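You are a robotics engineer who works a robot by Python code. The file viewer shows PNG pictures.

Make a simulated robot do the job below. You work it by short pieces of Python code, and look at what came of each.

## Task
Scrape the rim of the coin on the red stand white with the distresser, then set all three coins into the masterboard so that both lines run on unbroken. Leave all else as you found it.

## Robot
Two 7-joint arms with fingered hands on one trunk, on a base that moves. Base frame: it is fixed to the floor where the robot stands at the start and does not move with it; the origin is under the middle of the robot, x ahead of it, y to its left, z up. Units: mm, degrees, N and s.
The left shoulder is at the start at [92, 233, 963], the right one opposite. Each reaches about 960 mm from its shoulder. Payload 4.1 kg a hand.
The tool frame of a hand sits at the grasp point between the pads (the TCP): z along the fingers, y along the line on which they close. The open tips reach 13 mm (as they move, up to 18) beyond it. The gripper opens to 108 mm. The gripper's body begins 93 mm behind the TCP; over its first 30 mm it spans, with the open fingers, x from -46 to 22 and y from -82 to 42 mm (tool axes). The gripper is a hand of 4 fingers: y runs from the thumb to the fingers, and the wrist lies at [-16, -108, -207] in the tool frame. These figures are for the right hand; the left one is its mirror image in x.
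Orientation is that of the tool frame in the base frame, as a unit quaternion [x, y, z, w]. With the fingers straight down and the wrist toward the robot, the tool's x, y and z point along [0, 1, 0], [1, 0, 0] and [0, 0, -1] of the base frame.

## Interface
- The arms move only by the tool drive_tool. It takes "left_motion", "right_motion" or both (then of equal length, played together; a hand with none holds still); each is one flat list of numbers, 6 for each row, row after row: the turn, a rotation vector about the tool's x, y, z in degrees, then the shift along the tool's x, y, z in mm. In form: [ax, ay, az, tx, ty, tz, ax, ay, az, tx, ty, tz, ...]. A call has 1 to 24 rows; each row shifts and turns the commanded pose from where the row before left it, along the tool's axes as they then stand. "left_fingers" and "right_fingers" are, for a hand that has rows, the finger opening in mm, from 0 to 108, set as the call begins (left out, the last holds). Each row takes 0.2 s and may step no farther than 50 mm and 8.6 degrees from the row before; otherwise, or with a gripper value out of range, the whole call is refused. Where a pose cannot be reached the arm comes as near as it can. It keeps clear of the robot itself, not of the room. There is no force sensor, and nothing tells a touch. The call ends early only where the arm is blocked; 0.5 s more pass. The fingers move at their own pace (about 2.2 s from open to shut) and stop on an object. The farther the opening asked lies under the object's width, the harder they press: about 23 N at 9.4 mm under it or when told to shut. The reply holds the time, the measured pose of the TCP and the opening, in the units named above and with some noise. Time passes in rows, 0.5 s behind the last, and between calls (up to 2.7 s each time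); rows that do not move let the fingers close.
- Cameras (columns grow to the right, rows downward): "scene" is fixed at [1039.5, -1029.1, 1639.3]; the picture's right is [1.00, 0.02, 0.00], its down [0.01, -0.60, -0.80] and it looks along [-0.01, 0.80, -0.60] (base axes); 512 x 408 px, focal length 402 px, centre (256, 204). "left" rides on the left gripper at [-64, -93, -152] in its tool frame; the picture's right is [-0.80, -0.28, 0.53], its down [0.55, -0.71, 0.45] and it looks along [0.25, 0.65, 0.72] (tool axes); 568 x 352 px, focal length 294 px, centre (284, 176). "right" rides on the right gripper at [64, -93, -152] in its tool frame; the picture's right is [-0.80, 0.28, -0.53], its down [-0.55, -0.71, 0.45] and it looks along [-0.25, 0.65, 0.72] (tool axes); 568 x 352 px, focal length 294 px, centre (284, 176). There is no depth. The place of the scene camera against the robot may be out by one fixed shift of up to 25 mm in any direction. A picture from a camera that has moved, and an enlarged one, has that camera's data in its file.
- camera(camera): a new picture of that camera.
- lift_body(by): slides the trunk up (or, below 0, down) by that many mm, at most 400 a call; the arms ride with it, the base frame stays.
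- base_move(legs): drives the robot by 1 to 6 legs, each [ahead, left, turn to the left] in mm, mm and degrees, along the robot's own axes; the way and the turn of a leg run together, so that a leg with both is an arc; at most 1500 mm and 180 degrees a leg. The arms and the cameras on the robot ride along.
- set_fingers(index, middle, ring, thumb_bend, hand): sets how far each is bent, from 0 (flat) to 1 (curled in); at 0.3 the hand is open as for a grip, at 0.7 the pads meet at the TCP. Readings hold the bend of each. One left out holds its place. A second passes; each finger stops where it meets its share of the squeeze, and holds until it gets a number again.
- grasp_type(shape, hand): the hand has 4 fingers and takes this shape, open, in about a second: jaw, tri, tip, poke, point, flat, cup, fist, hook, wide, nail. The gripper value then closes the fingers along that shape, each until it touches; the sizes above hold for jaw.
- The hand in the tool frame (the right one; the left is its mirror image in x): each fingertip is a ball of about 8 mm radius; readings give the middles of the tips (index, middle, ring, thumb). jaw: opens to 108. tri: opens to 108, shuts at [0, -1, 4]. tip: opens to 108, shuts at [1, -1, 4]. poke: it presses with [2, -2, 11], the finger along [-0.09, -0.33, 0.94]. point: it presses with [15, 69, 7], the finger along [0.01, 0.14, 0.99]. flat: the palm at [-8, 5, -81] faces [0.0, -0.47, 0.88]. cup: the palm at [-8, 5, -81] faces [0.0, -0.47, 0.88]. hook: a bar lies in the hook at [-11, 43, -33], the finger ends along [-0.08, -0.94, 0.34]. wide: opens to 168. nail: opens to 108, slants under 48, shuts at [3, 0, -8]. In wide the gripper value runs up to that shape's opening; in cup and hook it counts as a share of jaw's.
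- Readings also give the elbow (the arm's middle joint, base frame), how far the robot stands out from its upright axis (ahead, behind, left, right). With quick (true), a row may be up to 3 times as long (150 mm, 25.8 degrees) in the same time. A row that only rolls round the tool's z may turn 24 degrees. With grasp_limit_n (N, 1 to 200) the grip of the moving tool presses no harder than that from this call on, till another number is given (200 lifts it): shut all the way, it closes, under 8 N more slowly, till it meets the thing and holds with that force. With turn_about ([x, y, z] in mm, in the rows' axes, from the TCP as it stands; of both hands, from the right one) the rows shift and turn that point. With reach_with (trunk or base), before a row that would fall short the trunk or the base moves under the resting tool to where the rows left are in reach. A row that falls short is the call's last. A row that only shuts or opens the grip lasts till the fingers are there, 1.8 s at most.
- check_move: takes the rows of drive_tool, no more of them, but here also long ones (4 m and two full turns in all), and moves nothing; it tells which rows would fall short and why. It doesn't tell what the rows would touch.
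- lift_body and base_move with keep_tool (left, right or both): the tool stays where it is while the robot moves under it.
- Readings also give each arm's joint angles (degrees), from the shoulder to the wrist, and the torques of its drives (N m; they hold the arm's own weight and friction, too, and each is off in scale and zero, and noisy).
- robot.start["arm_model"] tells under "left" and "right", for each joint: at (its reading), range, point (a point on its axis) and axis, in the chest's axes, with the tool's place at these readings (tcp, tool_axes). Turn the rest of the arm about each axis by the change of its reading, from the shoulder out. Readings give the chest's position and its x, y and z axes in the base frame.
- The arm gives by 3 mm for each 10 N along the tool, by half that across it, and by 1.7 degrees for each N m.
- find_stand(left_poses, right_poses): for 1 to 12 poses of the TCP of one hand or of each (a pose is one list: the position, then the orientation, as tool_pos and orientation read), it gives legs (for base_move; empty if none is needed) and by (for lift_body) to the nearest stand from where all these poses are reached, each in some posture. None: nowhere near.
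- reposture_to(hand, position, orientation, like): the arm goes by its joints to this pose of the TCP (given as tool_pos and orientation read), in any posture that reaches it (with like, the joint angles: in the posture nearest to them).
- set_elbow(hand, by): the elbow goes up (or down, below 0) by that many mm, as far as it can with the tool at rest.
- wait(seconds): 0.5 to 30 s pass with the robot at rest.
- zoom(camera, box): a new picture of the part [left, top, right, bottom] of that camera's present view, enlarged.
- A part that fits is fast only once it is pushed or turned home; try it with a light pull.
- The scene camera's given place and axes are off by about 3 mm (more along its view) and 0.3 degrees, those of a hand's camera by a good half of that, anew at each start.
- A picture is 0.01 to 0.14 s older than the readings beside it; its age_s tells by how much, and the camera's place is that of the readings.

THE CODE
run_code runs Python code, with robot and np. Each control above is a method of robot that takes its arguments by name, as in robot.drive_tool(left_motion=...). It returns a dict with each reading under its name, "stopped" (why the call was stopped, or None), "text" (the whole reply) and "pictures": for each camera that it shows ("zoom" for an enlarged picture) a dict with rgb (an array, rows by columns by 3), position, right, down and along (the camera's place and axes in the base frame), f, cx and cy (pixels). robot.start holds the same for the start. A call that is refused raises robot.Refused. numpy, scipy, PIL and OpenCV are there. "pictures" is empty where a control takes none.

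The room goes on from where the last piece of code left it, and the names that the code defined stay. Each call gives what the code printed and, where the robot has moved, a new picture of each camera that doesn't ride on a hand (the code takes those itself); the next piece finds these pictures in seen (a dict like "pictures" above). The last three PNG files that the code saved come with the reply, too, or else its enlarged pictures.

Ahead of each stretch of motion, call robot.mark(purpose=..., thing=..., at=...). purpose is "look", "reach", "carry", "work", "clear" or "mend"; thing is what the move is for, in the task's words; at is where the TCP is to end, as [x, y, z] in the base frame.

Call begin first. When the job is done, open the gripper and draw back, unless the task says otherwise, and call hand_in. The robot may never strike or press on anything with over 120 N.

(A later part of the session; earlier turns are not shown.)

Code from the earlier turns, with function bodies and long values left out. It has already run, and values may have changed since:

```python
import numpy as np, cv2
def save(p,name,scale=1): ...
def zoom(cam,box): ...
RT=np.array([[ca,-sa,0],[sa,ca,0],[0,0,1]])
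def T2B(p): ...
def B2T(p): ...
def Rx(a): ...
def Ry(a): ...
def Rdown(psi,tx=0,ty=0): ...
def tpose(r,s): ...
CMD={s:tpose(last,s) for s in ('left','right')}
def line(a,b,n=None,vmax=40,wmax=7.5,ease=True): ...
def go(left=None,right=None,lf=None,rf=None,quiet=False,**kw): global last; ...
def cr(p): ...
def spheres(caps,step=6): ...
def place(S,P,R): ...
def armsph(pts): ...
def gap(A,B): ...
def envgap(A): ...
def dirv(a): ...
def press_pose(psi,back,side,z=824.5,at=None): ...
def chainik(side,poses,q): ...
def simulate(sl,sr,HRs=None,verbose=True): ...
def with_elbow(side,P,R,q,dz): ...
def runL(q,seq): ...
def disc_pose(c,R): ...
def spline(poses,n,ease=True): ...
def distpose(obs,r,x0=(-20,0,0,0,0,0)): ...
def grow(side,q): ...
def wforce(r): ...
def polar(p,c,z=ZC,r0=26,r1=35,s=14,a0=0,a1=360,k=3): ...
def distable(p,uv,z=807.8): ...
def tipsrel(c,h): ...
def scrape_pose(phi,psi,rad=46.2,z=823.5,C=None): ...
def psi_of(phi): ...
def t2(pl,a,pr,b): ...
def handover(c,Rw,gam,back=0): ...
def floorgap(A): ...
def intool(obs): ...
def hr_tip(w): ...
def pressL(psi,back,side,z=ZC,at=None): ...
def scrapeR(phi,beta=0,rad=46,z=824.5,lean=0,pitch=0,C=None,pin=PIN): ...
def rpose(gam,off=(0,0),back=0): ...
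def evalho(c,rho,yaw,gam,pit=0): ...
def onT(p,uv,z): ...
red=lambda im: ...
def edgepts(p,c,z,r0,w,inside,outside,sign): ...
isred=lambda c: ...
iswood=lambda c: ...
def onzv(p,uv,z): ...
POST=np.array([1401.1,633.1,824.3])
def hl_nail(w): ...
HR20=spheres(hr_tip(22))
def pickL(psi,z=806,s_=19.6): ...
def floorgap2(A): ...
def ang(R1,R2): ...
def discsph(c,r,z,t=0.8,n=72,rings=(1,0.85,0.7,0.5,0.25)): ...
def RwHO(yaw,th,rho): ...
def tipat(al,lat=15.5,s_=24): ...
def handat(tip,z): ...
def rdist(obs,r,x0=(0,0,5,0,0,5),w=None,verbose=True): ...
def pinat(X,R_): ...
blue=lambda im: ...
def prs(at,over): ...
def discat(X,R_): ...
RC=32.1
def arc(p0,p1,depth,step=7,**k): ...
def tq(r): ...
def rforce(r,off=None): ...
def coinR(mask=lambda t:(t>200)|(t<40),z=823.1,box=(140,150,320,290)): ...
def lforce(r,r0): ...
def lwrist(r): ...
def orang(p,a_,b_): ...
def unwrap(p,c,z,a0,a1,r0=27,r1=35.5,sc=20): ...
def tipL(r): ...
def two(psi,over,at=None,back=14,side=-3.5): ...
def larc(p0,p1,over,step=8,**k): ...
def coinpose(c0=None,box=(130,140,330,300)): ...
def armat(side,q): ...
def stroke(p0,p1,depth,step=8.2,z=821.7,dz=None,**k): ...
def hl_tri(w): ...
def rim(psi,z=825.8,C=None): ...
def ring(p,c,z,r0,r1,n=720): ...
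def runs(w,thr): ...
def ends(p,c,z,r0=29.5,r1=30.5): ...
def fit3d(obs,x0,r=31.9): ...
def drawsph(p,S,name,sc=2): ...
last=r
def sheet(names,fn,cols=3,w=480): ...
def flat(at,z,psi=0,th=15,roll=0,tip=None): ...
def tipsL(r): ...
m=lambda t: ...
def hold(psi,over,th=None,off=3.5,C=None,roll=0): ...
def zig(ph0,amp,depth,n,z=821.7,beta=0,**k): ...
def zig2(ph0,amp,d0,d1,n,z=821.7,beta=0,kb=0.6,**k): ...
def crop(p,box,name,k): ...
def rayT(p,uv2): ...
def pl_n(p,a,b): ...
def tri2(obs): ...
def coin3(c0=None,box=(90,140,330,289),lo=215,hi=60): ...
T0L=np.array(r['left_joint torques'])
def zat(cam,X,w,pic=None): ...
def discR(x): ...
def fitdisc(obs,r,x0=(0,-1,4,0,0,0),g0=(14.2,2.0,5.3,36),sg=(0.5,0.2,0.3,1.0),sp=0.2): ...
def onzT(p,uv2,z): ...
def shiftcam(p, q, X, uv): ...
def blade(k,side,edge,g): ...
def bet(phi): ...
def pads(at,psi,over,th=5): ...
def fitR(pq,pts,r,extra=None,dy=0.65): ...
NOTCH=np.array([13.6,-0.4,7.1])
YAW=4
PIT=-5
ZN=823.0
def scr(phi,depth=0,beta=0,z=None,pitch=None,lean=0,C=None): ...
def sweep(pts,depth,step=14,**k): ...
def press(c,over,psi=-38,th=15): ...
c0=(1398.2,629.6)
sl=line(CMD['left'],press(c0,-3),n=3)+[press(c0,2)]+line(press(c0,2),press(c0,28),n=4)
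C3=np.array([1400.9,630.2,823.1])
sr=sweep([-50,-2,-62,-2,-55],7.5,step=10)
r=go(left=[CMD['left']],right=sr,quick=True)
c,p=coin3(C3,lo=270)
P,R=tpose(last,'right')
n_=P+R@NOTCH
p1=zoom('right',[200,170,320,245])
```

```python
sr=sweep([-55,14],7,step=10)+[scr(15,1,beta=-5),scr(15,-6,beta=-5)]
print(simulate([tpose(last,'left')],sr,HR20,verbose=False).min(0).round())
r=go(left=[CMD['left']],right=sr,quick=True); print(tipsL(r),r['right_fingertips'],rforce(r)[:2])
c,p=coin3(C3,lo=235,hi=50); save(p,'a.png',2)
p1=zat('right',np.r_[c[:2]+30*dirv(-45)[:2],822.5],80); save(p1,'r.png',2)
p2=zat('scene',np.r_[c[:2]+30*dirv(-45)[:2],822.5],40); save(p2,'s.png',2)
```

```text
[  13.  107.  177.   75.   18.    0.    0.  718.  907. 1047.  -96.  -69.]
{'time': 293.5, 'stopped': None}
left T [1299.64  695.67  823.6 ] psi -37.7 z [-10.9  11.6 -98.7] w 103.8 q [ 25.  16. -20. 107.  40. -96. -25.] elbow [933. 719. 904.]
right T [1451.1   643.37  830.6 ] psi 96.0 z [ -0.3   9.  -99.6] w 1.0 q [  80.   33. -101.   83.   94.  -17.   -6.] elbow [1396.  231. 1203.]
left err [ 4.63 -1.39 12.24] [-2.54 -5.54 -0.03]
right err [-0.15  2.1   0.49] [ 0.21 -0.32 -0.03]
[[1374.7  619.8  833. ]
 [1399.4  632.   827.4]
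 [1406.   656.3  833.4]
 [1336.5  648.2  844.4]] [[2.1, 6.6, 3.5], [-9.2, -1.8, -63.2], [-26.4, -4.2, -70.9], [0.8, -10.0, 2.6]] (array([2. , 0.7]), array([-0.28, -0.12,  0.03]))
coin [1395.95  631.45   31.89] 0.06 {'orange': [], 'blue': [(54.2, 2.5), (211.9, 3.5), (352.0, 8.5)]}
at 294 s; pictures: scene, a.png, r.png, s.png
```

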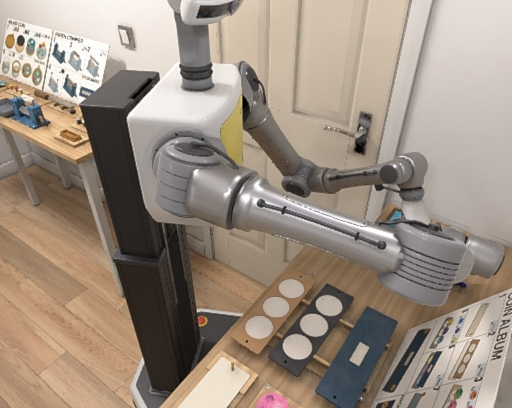

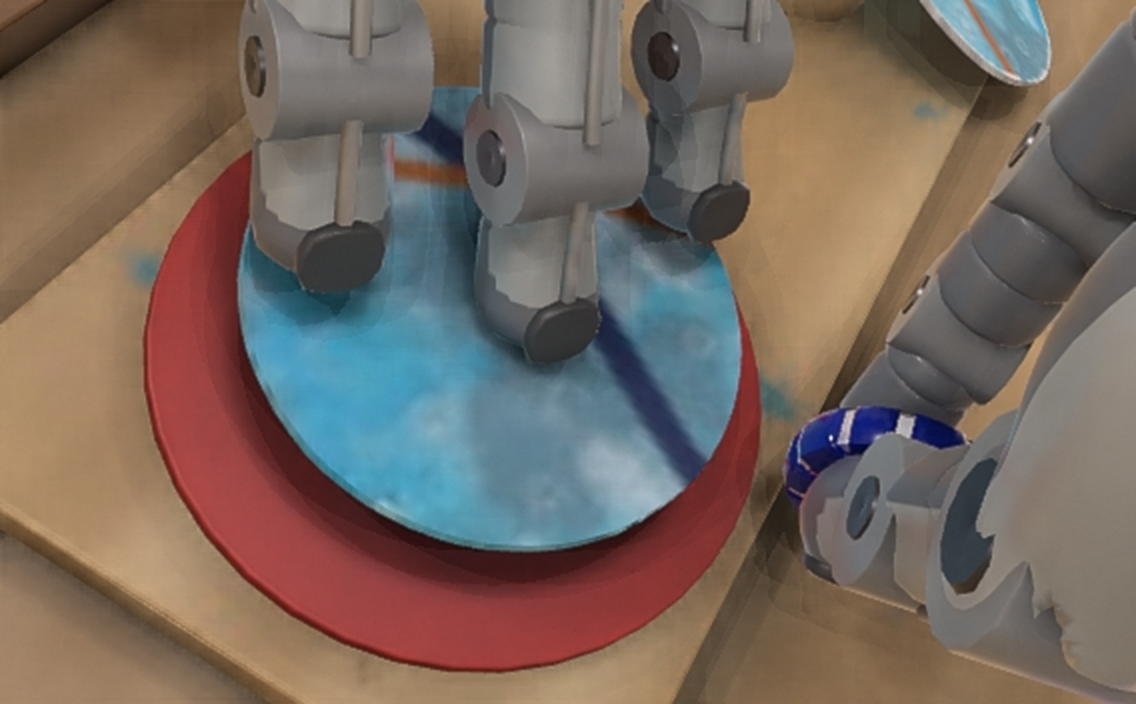

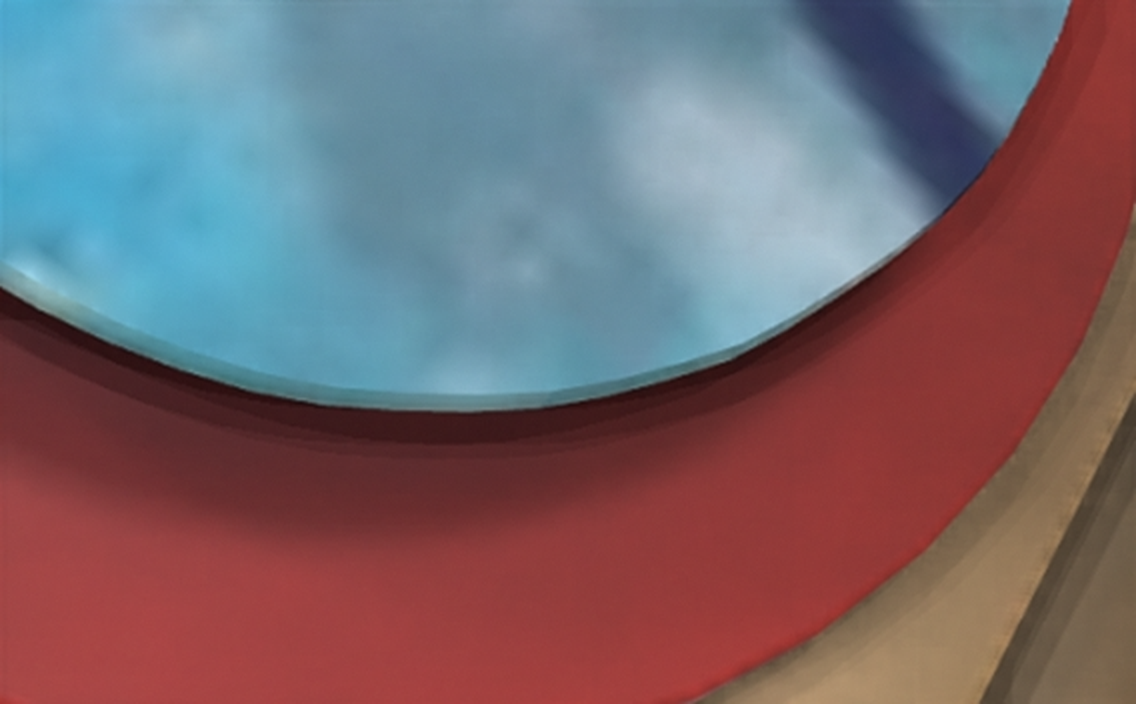

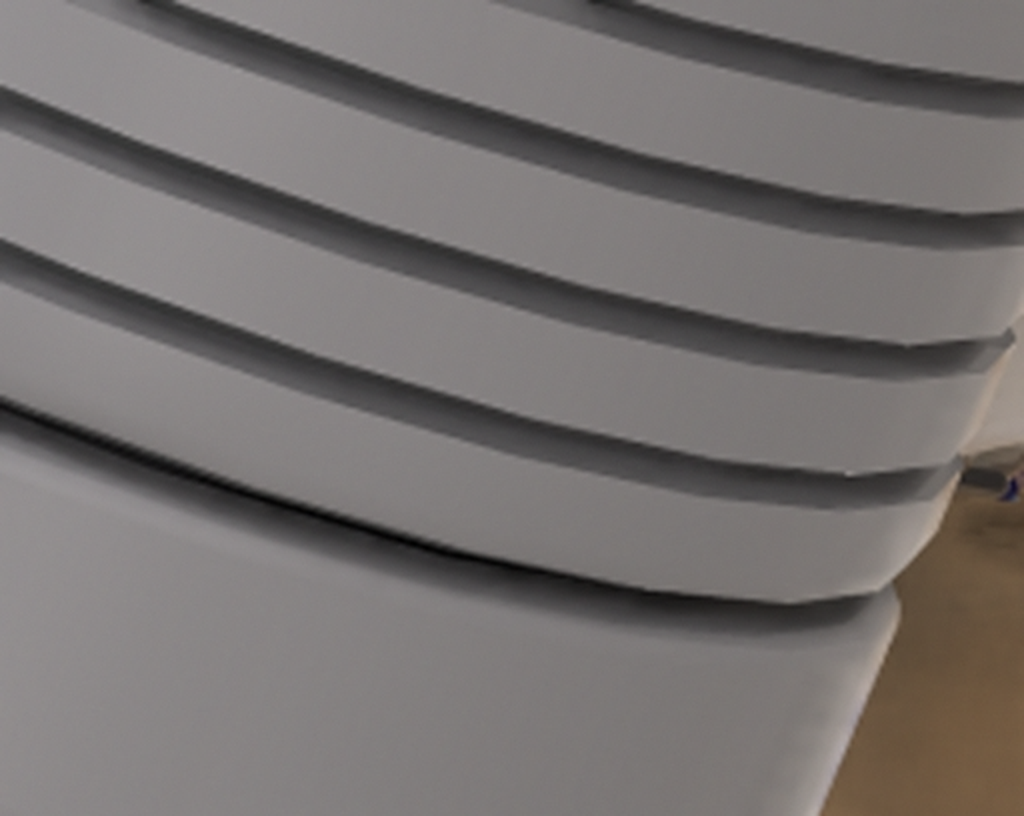

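```python
p1=zat('right',np.r_[c[:2]+31*dirv(-32)[:2],822.5],44); save(p1,'r.png',2)
p2=zat('right',np.r_[c[:2]+31*dirv(-62)[:2],822.5],44); save(p2,'a.png',2)
p3=zat('right',np.r_[c[:2]+31*dirv(-105)[:2],822.5],44); save(p3,'b.png',2)
```

```text
at 294 s; pictures: r.png, a.png, b.png
```

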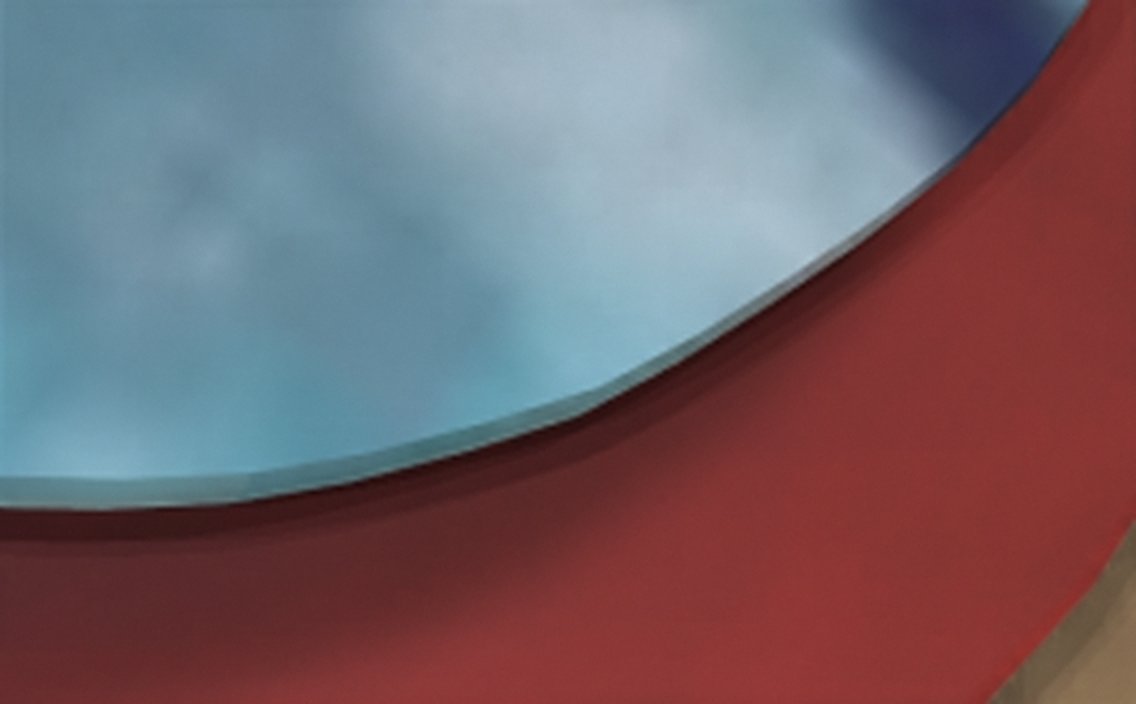

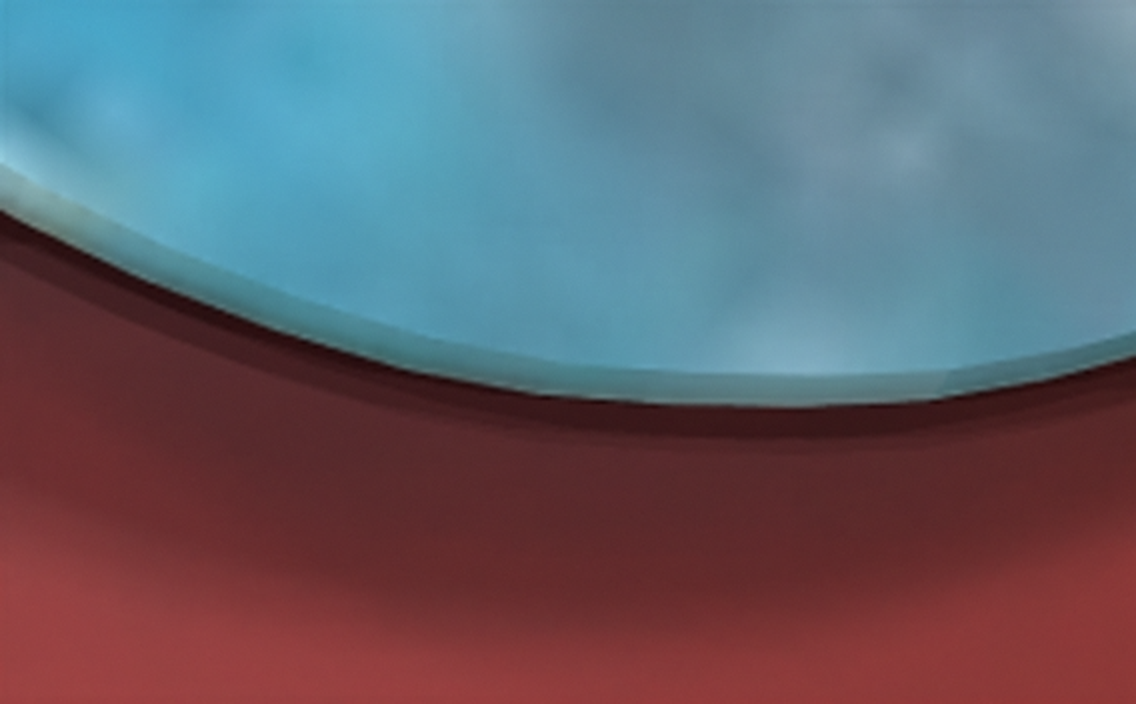

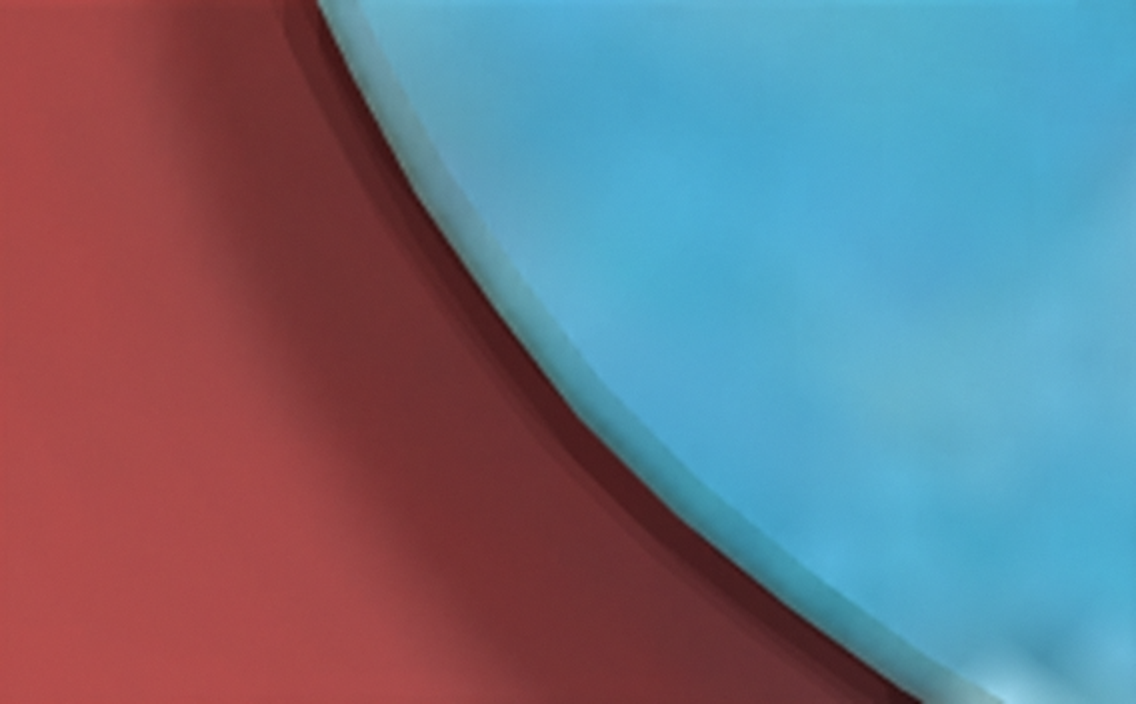

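```python
pq0=zoom('right',[250,214,300,245]); save(pq0,'r.png',2); pq=cr(pq0)
C3=np.array([1396.5,631.4,823.1])
o=simulate([tpose(last,'left')],sweep([15,-100],5,step=14),HR20,verbose=False); print(o[:,[0,4]].round().T)
```

```text
[[ 13.  18.  24.  25.  25.  19.  16.  13.   3.]
 [ 33.  42.  63.  87.  97. 103. 108. 114. 117.]]
at 294 s; pictures: r.png
```

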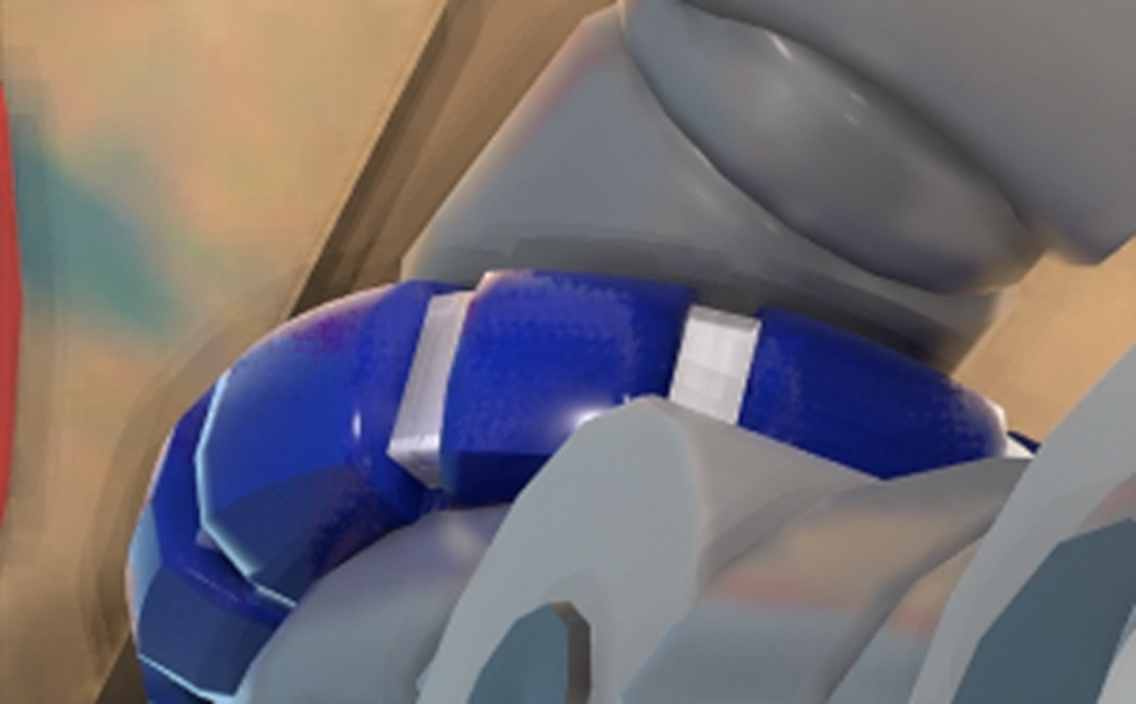

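```python
pts=[(2,1,1,(691,305)),(2,1,-1,(761,320)),(3,1,1,(430,297)),(3,1,-1,(473,291)),(3,-1,1,(386,453)),(4,-1,1,(197,543))]
nt,Rd=fitR(pq,pts,last)
```

```text
centre [-1.1 -1.   6.8] tilts [ 3.  -2.9 10.2] notch [12.5 -1.8  8.7] normal [ 0.99 -0.06  0.13] axis [0.05 1.   0.05] res 2.1
at 294 s; pictures: none, as the robot has not moved
```

```python
NOTCH=np.array([12.8,-1.9,8.0]); YAW=5; PIT=-3.5
sr=[scr(2,-4),scr(-14,-3),scr(-28,-1),scr(-34,2),scr(-42,5)]+sweep([-42,-97],5.5,step=11)
r=go(left=[CMD['left']],right=sr,quick=True); print(tipsL(r),r['right_fingertips'],rforce(r)[:2])
c,p=coin3(C3,lo=270); save(p,'a.png',2)
P,R=tpose(last,'right'); n_=P+R@NOTCH; print(n_, np.linalg.norm(n_[:2]-c[:2]))
p1=zoom('right',[235,208,305,251]); save(p1,'r.png',2)
```

```text
{'time': 296.1, 'stopped': None}
left T [1299.65  692.65  824.5 ] psi -37.7 z [-10.7  11.6 -98.8] w 103.8 q [ 25.  16. -20. 106.  40. -96. -25.] elbow [934. 714. 909.]
right T [1396.11  589.55  831.1 ] psi 0.4 z [  6.4  -0.2 -99.8] w 0.9 q [  55.   20.  -77.   98.   19. -102.  110.] elbow [1336.  237. 1032.]
left err [ 4.64 -4.42 13.14] [-2.55 -5.7  -0.04]
right err [ 1.27 -2.67 -0.  ] [-0.14 -0.19 -0.46]
[[1374.7  616.8  834.1]
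 [1399.5  630.3  828.4]
 [1406.   653.3  834.6]
 [1336.5  645.2  845.4]] [[1.6, 7.4, 3.7], [-9.2, -1.8, -63.2], [-26.4, -4.2, -70.9], [0.8, -10.0, 2.6]] (array([-8.5,  1.4]), array([-0.4 ,  1.99,  0.41]))
coin [1399.14  631.9    32.39] 0.07 {'orange': [(214.4, 2.5), (227.6, 4.0)], 'blue': [(349.1, 8.0)]}
[1394.65  602.33  822.96] 29.90831564093241
at 296 s; pictures: scene, a.png, r.png
```

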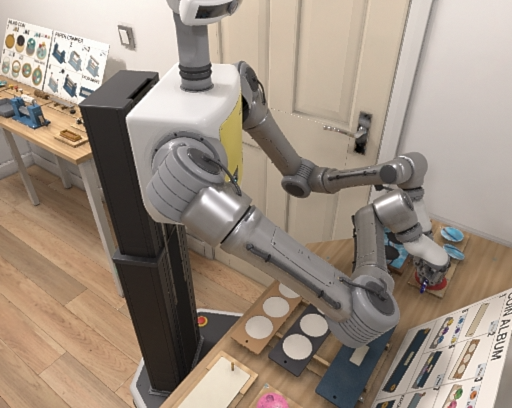

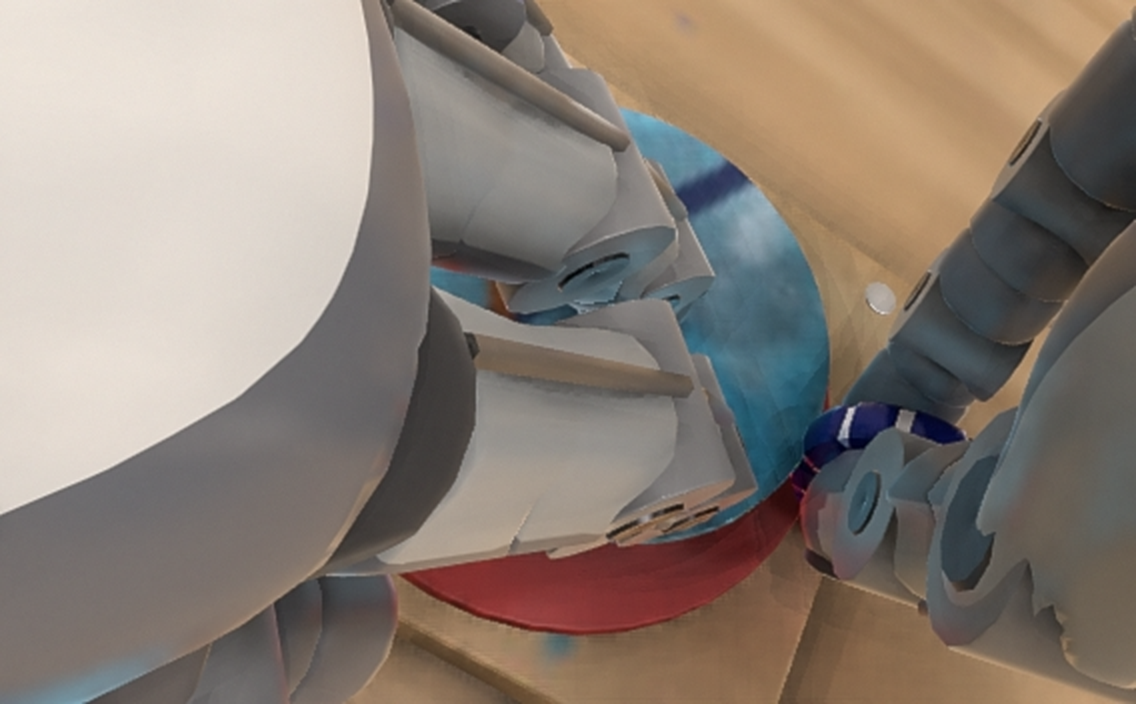

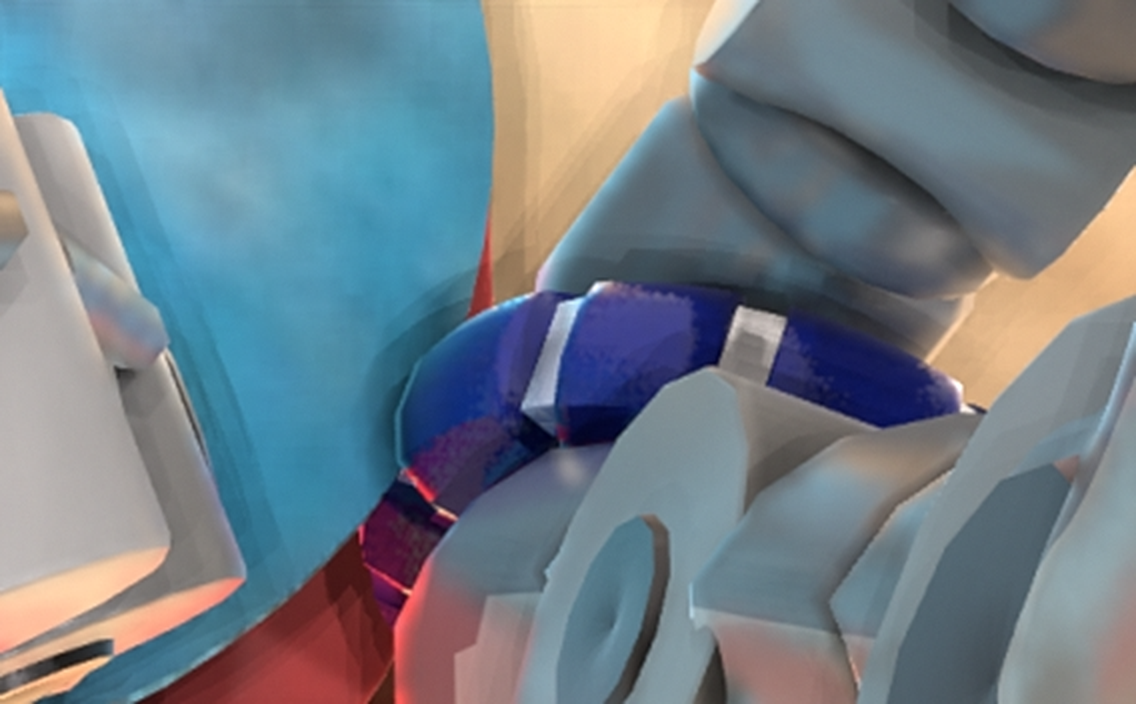

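```python
C3=np.array([1397.5,631.4,823.1])
sr=sweep([-97,-48,-97,12],4.8,step=11)
print(len(sr))
r=go(left=[CMD['left']],right=sr,quick=True); print(tipsL(r),r['right_fingertips'],rforce(r)[:2])
c,p=coin3(C3,lo=235,hi=50); save(p,'a.png',2)
P,R=tpose(last,'right'); n_=P+R@NOTCH; print(n_, np.linalg.norm(n_[:2]-c[:2]))
p1=zoom('right',[235,208,305,251]); save(p1,'r.png',2)
```

```text
20
{'time': 300.6, 'stopped': None}
left T [1299.16  696.19  824.4 ] psi -37.4 z [-10.7  11.  -98.8] w 103.8 q [ 25.  15. -19. 107.  39. -96. -26.] elbow [937. 710. 907.]
right T [1440.19  640.35  832.6 ] psi 92.8 z [  0.4   6.5 -99.8] w 1.3 q [  83.   33. -108.   87.   74.  -13.   18.] elbow [1402.  236. 1219.]
left err [ 4.15 -0.87 13.04] [-2.84 -5.72  0.33]
right err [3.26 1.29 1.5 ] [ 0.2  -0.37  0.17]
[[1374.7  620.8  834.4]
 [1398.2  633.5  829.1]
 [1405.7  657.5  834.8]
 [1336.3  649.1  845.6]] [[1.7, 5.3, 3.6], [-9.2, -1.8, -63.2], [-26.4, -4.2, -70.9], [1.9, -10.1, 2.8]] (array([-2.3,  0.6]), array([0.14, 0.03, 0.2 ]))
coin [1395.75  633.43   31.94] 0.05 {'orange': [], 'blue': [(52.2, 2.0), (209.1, 2.0), (352.9, 9.0)]}
[1427.53  638.36  824.41] 32.15815766115046
at 301 s; pictures: scene, a.png, r.png
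```

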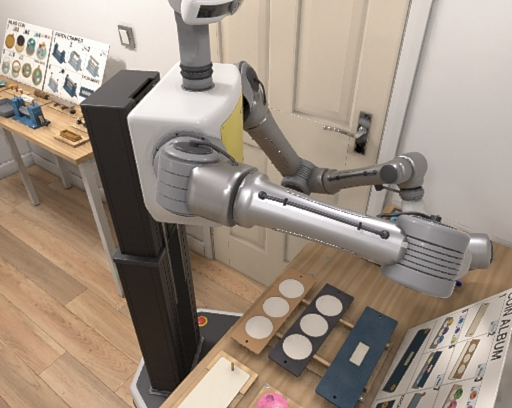

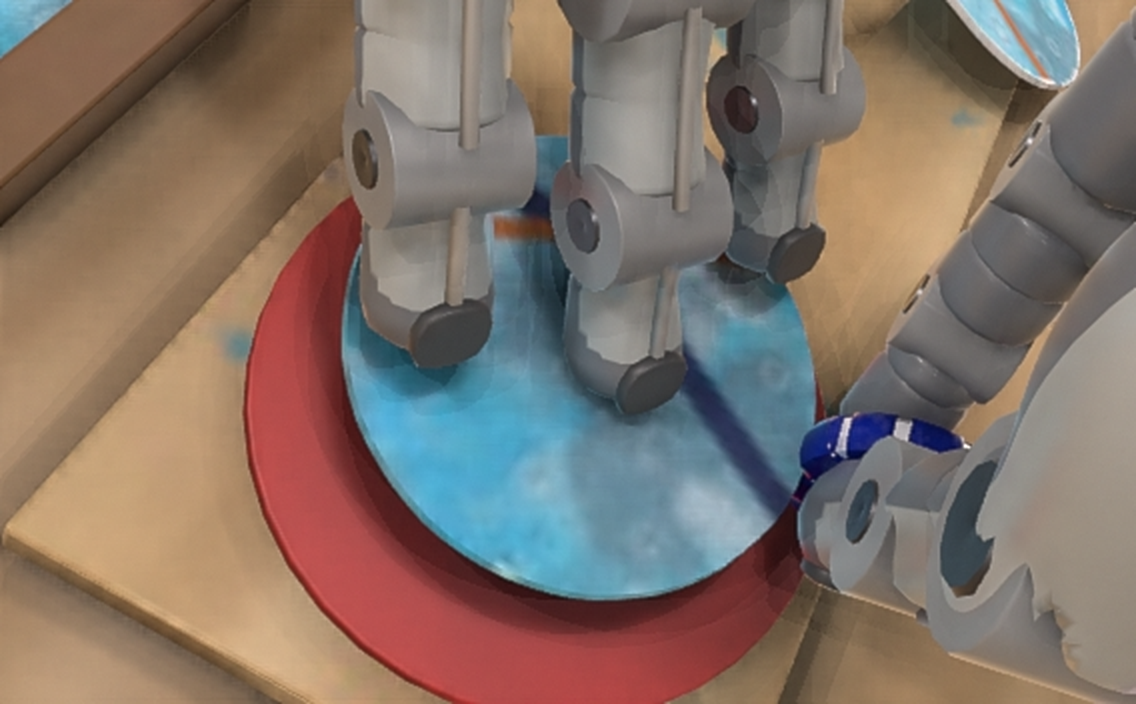

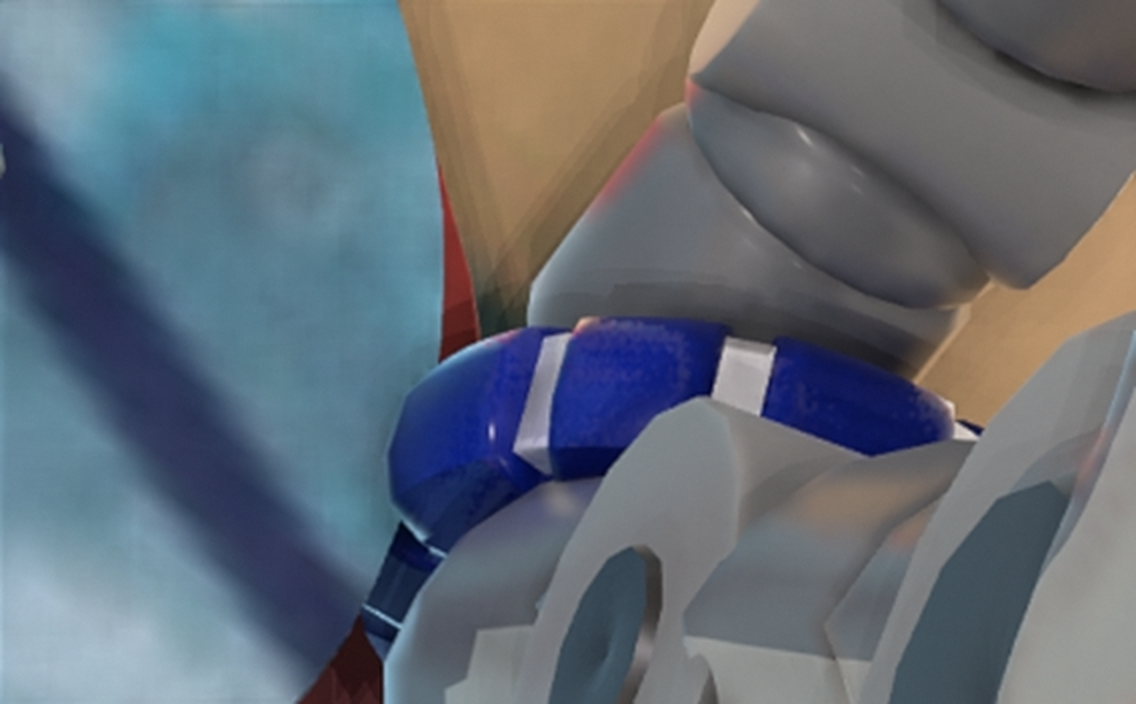

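```python
C3=np.array([1398.5,630.5,823.1])
l1=flat((1398.5,630.8),830-11,-38,15)
sl=line(CMD['left'],l1,n=2)
sr=[scr(12,4.5,beta=bet(12)),scr(12,5.5,beta=bet(12))]+sweep([12,-45],6.5,step=8.2)
robot.mark(purpose='work',thing='coin on the red stand',at=list(T2B(sr[-1][0])))
r=go(left=sl,right=sr,quick=True); print(tipsL(r),np.array(r['left_joint torques'])-T0L,r['right_fingertips'],rforce(r)[:2])
c,p=coin3(C3-[3,-2,0],lo=270); save(p,'a.png',2)
P,R=tpose(last,'right'); n_=P+R@NOTCH; print(n_, np.linalg.norm(n_[:2]-c[:2]))
p1=zoom('right',[235,208,305,251]); save(p1,'r.png',2)
```

```text
{'time': 302.9, 'stopped': None}
left T [1301.48  693.18  834.3 ] psi -38.0 z [-15.8  13.9 -97.8] w 103.8 q [  28.   15.  -20.  106.   39. -100.  -24.] elbow [953. 716. 914.]
right T [1426.35  604.88  830.7 ] psi 39.9 z [  5.    4.  -99.8] w 1.3 q [ 59.  33. -82. 100.  21. -66.  82.] elbow [1374.  177. 1080.]
left err [ 1.4  -1.45  5.94] [-1.25 -2.72 -0.12]
right err [ 0.44  1.38 -0.4 ] [ 0.03 -0.17 -0.15]
[[1376.8  617.   838.3]
 [1396.6  632.7  827.7]
 [1408.1  653.5  838. ]
 [1339.2  645.2  852.2]] [-4.43  0.7  -4.23 -7.41 -0.04 -1.92  0.02] [[1.4, 7.2, 3.8], [-9.2, -1.8, -63.2], [-26.4, -4.2, -70.9], [1.9, -10.1, 2.8]] (array([-0.1,  1.5]), array([0.24, 0.  , 0.  ]))
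coin [1393.68  633.78   31.87] 0.03 {'orange': [(183.1, 5.5)], 'blue': [(155.8, 10.5), (350.0, 7.0)]}
[1417.09  613.8   822.58] 30.772633110657626
at 303 s; pictures: scene, a.png, r.png
```

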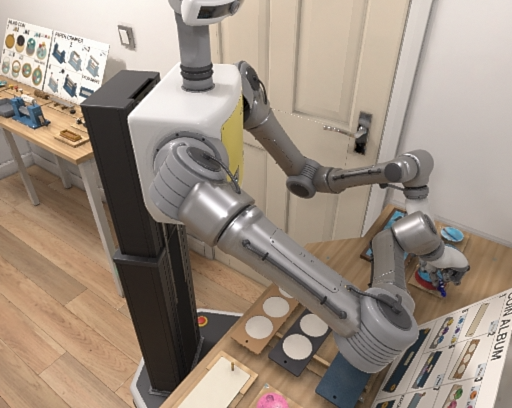

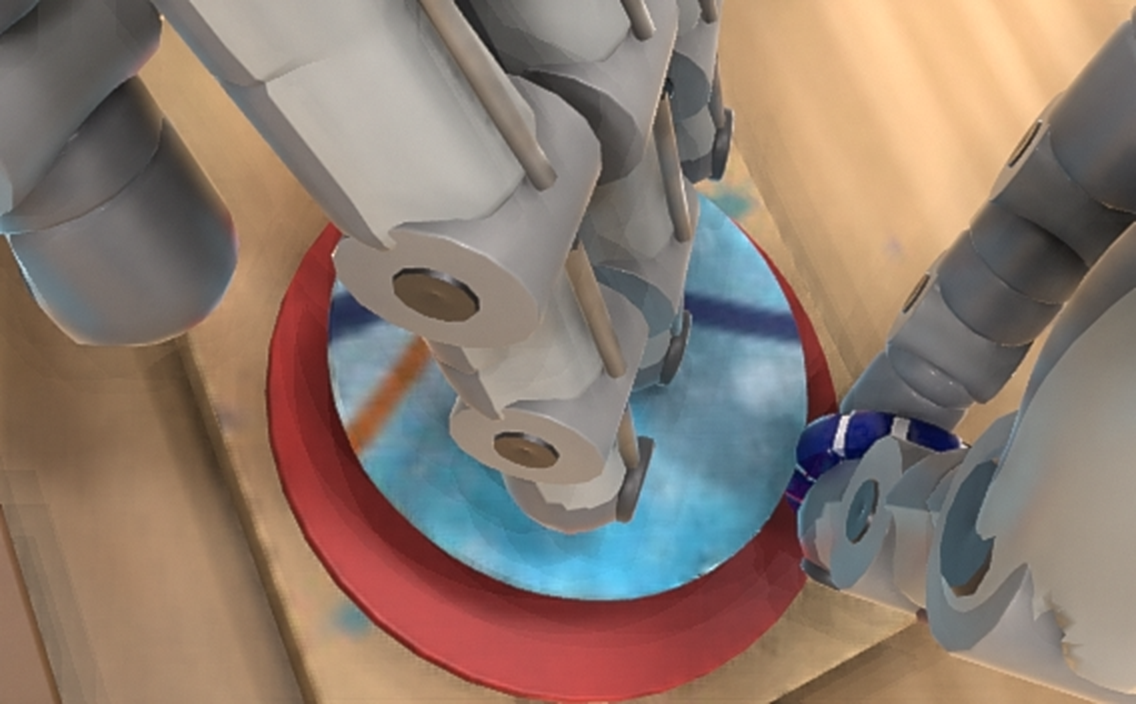

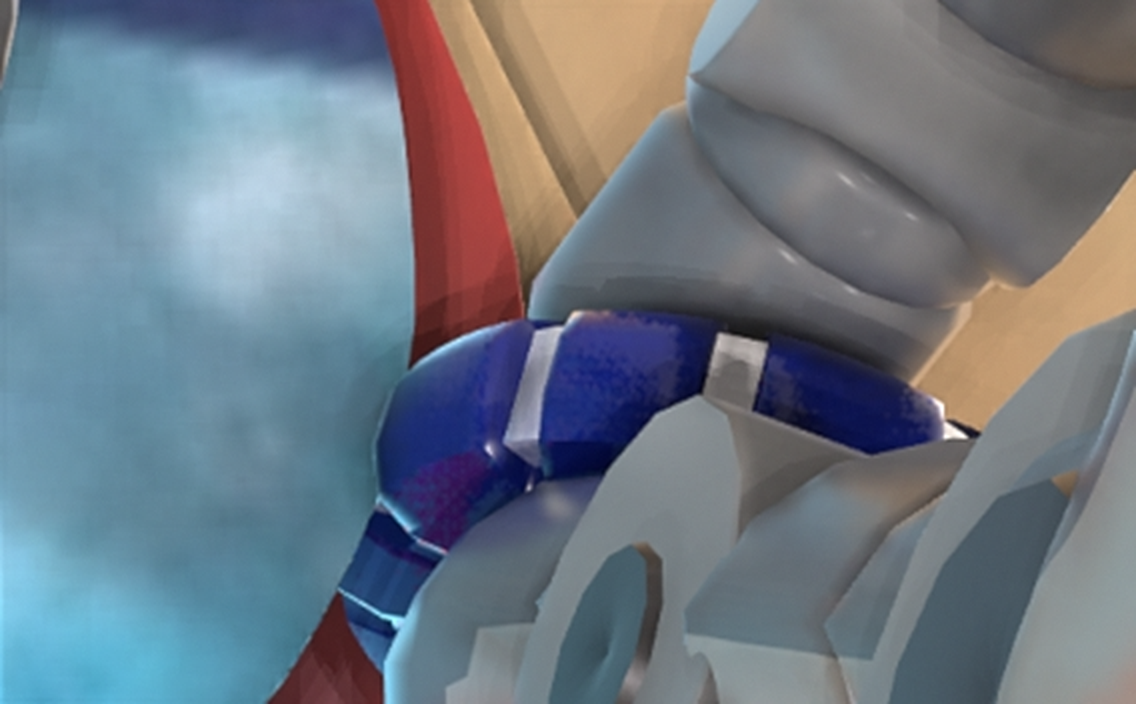

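```python
F2=np.array([11.0,94.2,-14.9])
def pads2(at,psi,over,th=0,off=-5):
    return flat(np.array(at[:2])+off*dirv(psi)[:2],830.0-over,psi,th,tip=F2)
for ph,d in ((-45,-25),(-45,-45),(-25,-25),(-10,-25),(-10,-35),(5,-30)):
    B=scr(ph,d,C=np.r_[POST[:2],823.1],z=826)
    o=simulate([pads2(POST,p_,0) for p_ in (-38,-20,0,10,15)],line(CMD['right'],B,n=1),HR20,verbose=False); print(ph,d,o[:,0].round(),o[:,4].round().min(),o[:,7].round(),o[:,10].round())
```

```text
-45 -25 [38. 35. 31. 29. 21.] 72.0 [702. 646. 577. 544. 528.] [-90. -89. -88. -87. -87.]
-45 -45 [57. 54. 50. 47. 39.] 53.0 [702. 646. 577. 544. 528.] [-90. -89. -88. -87. -87.]
-25 -25 [37. 38. 35. 33. 32.] 48.0 [702. 646. 577. 544. 528.] [-90. -89. -88. -87. -87.]
-10 -25 [37. 37. 39. 36. 35.] 28.0 [702. 646. 577. 544. 528.] [-90. -89. -88. -87. -87.]
-10 -35 [47. 47. 48. 46. 45.] 21.0 [702. 646. 577. 544. 528.] [-90. -89. -88. -87. -87.]
5 -30 [38. 43. 42. 43. 43.] 9.0 [702. 646. 577. 544. 528.] [-90. -89. -88. -87. -87.]
at 303 s; pictures: none, as the robot has not moved
```

```python
WAIT=scr(-45,-22,C=np.r_[POST[:2],823.1],z=825)
l2=flat((1405.5,631.5),826.5,-38,15); l3=flat((1405.5,631.5),838,-38,13); l4=pads2(POST,9,-9)
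sl=[CMD['left']]*2+line(CMD['left'],l2,n=3)+[l3]+line(l3,l4,n=8)
sr=line(CMD['right'],WAIT,n=4)
print(simulate(sl,sr,HR20,verbose=False).min(0).round())
robot.mark(purpose='reach',thing='coin on the red stand',at=list(T2B(l4[0])))
r=go(left=sl,right=sr); print(tipsL(r))
r=robot.set_fingers(index=0.085,ring=0.09,hand='left'); last=r; print(r['left_bend'],r['left_fingertips'],tipsL(r)); OFFR=tq(r)
c,p=coin3(POST,lo=250); save(p,'a.png',2)
pq0=zoom('right',[250,214,300,245]); save(pq0,'r.png',2); pq=cr(pq0)
```

```text
[  24.  111.  165.  119.   74.    0.    0.  578.  861. 1081. -102.  -65.]
{'time': 306.9, 'stopped': None}
left T [1304.38  605.26  822.9 ] psi 9.0 z [   0.2   -0.5 -100. ] w 103.8 q [ 18.  13. -40. 116.   3. -87.  32.] elbow [896. 672. 878.]
right T [1449.2   586.12  831.5 ] psi 40.0 z [  4.9   3.6 -99.8] w 0.9 q [ 59.  36. -82. 101.  22. -64.  81.] elbow [1376.  158. 1090.]
left err [-0.46 -1.46 -1.2 ] [-0.3  -0.12  0.02]
right err [ 0.54  0.17 -1.6 ] [-0.21 -0.14  0.01]
[[1408.2  608.3  849.4]
 [1412.3  633.6  839.9]
 [1402.9  656.1  848.7]
 [1360.1  599.9  853.1]]
[0.07, 0.03, 0.09, 0.31] [[-12.2, 94.4, -16.2], [10.5, 106.6, -11.9], [32.9, 93.7, -15.4], [-14.2, 54.2, -30.1]] [[1399.5  608.1  839. ]
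 [1408.   632.4  834.6]
 [1391.8  652.5  838. ]
 [1360.1  599.9  852.9]]
coin [1402.71  636.1    31.86] 0.1 {'orange': [(61.1, 6.0), (245.7, 4.0)], 'blue': [(350.8, 8.0)]}
at 308 s; pictures: scene, a.png, r.png
```

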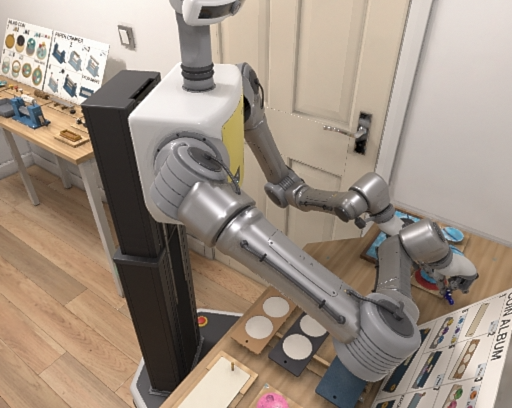

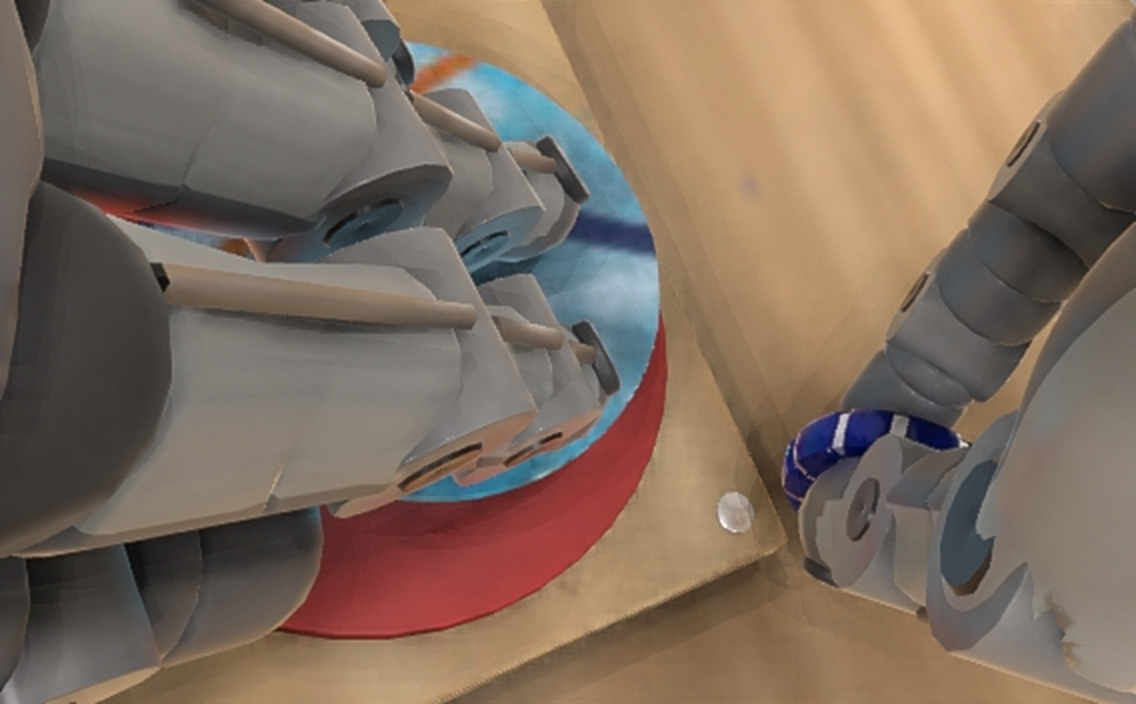

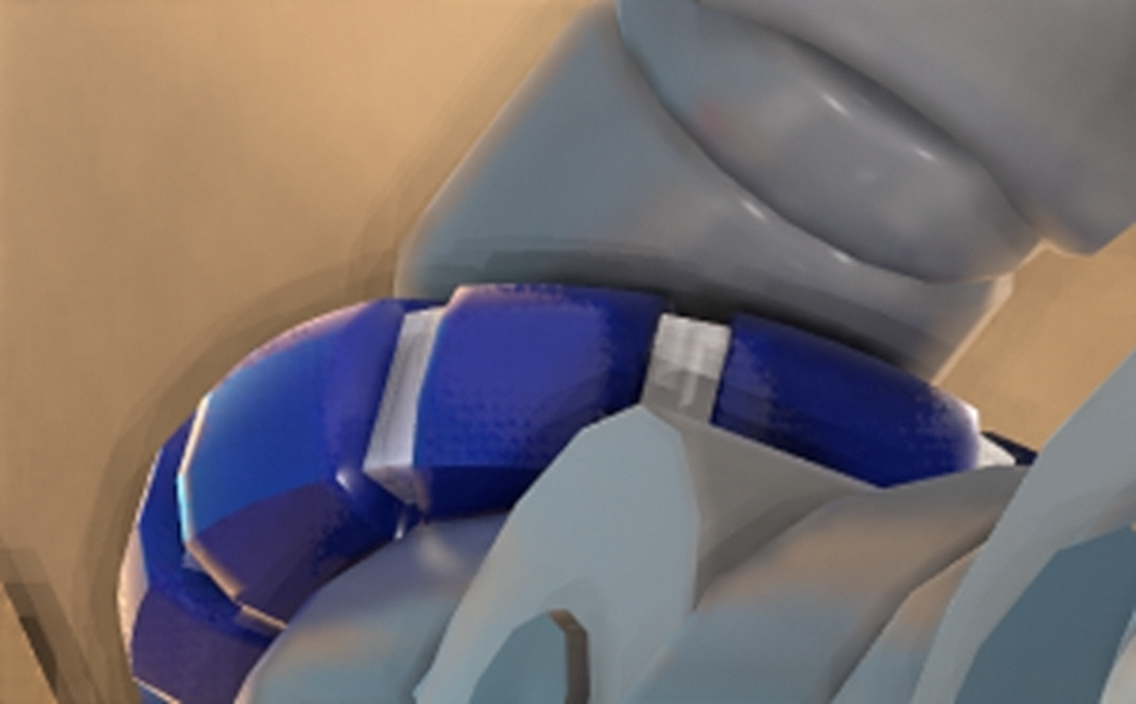

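```python
r=robot.set_fingers(middle=0.0,index=0.09,ring=0.09,hand='left'); last=r; print(r['left_bend'],r['left_fingertips'],tipsL(r))
pts=[(2,1,1,(663,314)),(2,1,-1,(730,326)),(3,1,1,(405,316)),(3,1,-1,(446,307)),(3,-1,1,(363,468)),(4,-1,1,(182,565))]
nt,Rd=fitR(pq,pts,last); print(last['right_fingertips'])
```

```text
[0.09, 0.0, 0.09, 0.31] [[-11.6, 92.5, -14.3], [10.4, 115.1, -21.0], [32.9, 93.7, -15.4], [-14.2, 54.2, -30.1]] [[1397.6  608.4  837.1]
 [1416.4  633.7  843.7]
 [1391.8  652.5  838. ]
 [1360.1  599.9  852.9]]
centre [-0.6 -0.5  3.3] tilts [ 3.2 -2.4  6.8] notch [12.9 -1.2  6. ] normal [ 0.98 -0.05  0.19] axis [0.04 1.   0.06] res 3.0
[[1.4, 7.2, 3.8], [-9.2, -1.8, -63.2], [-26.4, -4.2, -70.9], [1.9, -10.1, 2.8]]
at 310 s; pictures: scene
```

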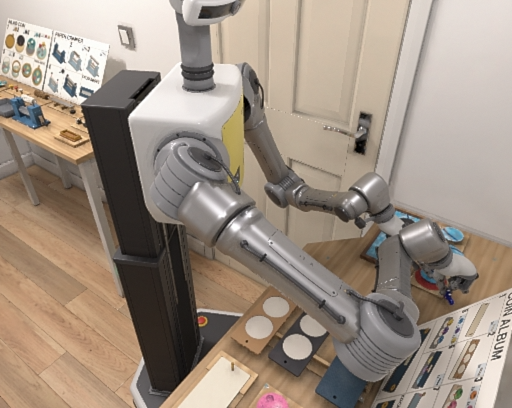

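```python
def turnseq(c_from,c_to,p0,p1,over=3.2,step=8.0):
    n=int(np.ceil(abs(p1-p0)/step)); t=np.arange(1,n+1)/n; t=0.6*t+0.4*(3*t**2-2*t**3)
    cf=np.array(c_from[:2],float); ct=np.array(c_to[:2],float)
    return [pads2(cf+(ct-cf)*k,p0+(p1-p0)*k,over) for k in t]
cA=(1402.7,636.1)
sl=[pads2(cA,9,-3),pads2(cA,9,1),pads2(cA,9,3.2)]+turnseq(cA,POST,9,-38)
robot.mark(purpose='work',thing='coin on the red stand',at=list(T2B(sl[-1][0])))
r=go(left=sl); print(tipsL(r),r['left_bend'])
c,p=coin3(POST,lo=250); save(p,'a.png',2)
pq0=zoom('right',[250,214,300,245]); pq=cr(pq0); nt,Rd=fitR(pq,pts,last)
P,R=tpose(last,'right'); print(R.T@(B2T(pq['position'])-P),R.T@RT.T@np.array(pq['along']))
```

```text
Traceback (most recent call last):
  File "code226", line 8, in <module>
    r=go(left=sl); print(tipsL(r),r['left_bend'])
  File "code16", line 35, in go
    r=robot.drive_tool(**k); last=r
Refused: row 6 steps farther than a row can; nothing moved
at 310 s; pictures: scene
```

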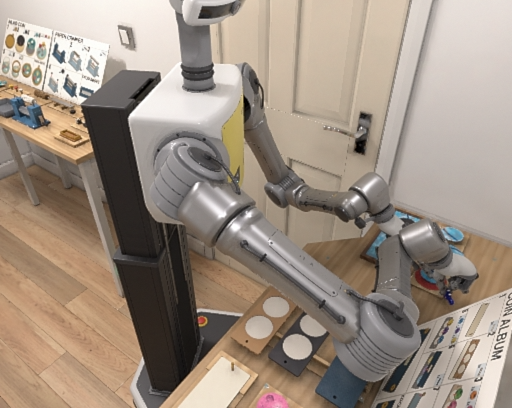

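```python
sl=[pads2(cA,9,-3),pads2(cA,9,1),pads2(cA,9,3.2)]+turnseq(cA,POST,9,-38,step=6.9)
r=go(left=sl); print(tipsL(r),r['left_bend'])
c,p=coin3(POST,lo=250); save(p,'a.png',2)
pq0=zoom('right',[250,214,300,245]); pq=cr(pq0); nt,Rd=fitR(pq,pts,last)
P,R=tpose(last,'right'); print(R.T@(B2T(pq['position'])-P),R.T@RT.T@np.array(pq['along']))
```

```text
{'time': 312.0, 'stopped': None}
left T [1317.54  685.16  813.3 ] psi -38.3 z [   0.7   -0.7 -100. ] w 30.4 q [ 29.  33. -36. 107.  55. -70. -16.] elbow [908. 809. 962.]
right T [1449.18  587.56  834.1 ] psi 40.0 z [  4.9   3.6 -99.8] w 0.9 q [ 59.  36. -82. 101.  22. -64.  81.] elbow [1378.  160. 1087.]
left err [ 1.38 -0.34  1.4 ] [-0.42 -0.39 -0.25]
[[1387.   615.4  833.3]
 [1414.2  622.2  835.4]
 [1413.2  651.2  831.1]
 [1351.1  640.7  844. ]] [0.04, 0.0, 0.08, 0.3]
coin [1402.14  634.05   32.03] 0.07 {'orange': [], 'blue': [(114.0, 3.5), (200.7, 13.0), (315.2, 8.5)]}
centre [-1.8 -0.6  7.1] tilts [ 3.4 -3.1  7.5] notch [11.7 -1.5  9.5] normal [ 0.98 -0.06  0.18] axis [0.05 1.   0.06] res 2.5
[  67.55  -93.01 -151.92] [-0.25  0.65  0.72]
at 312 s; pictures: scene, a.png
```

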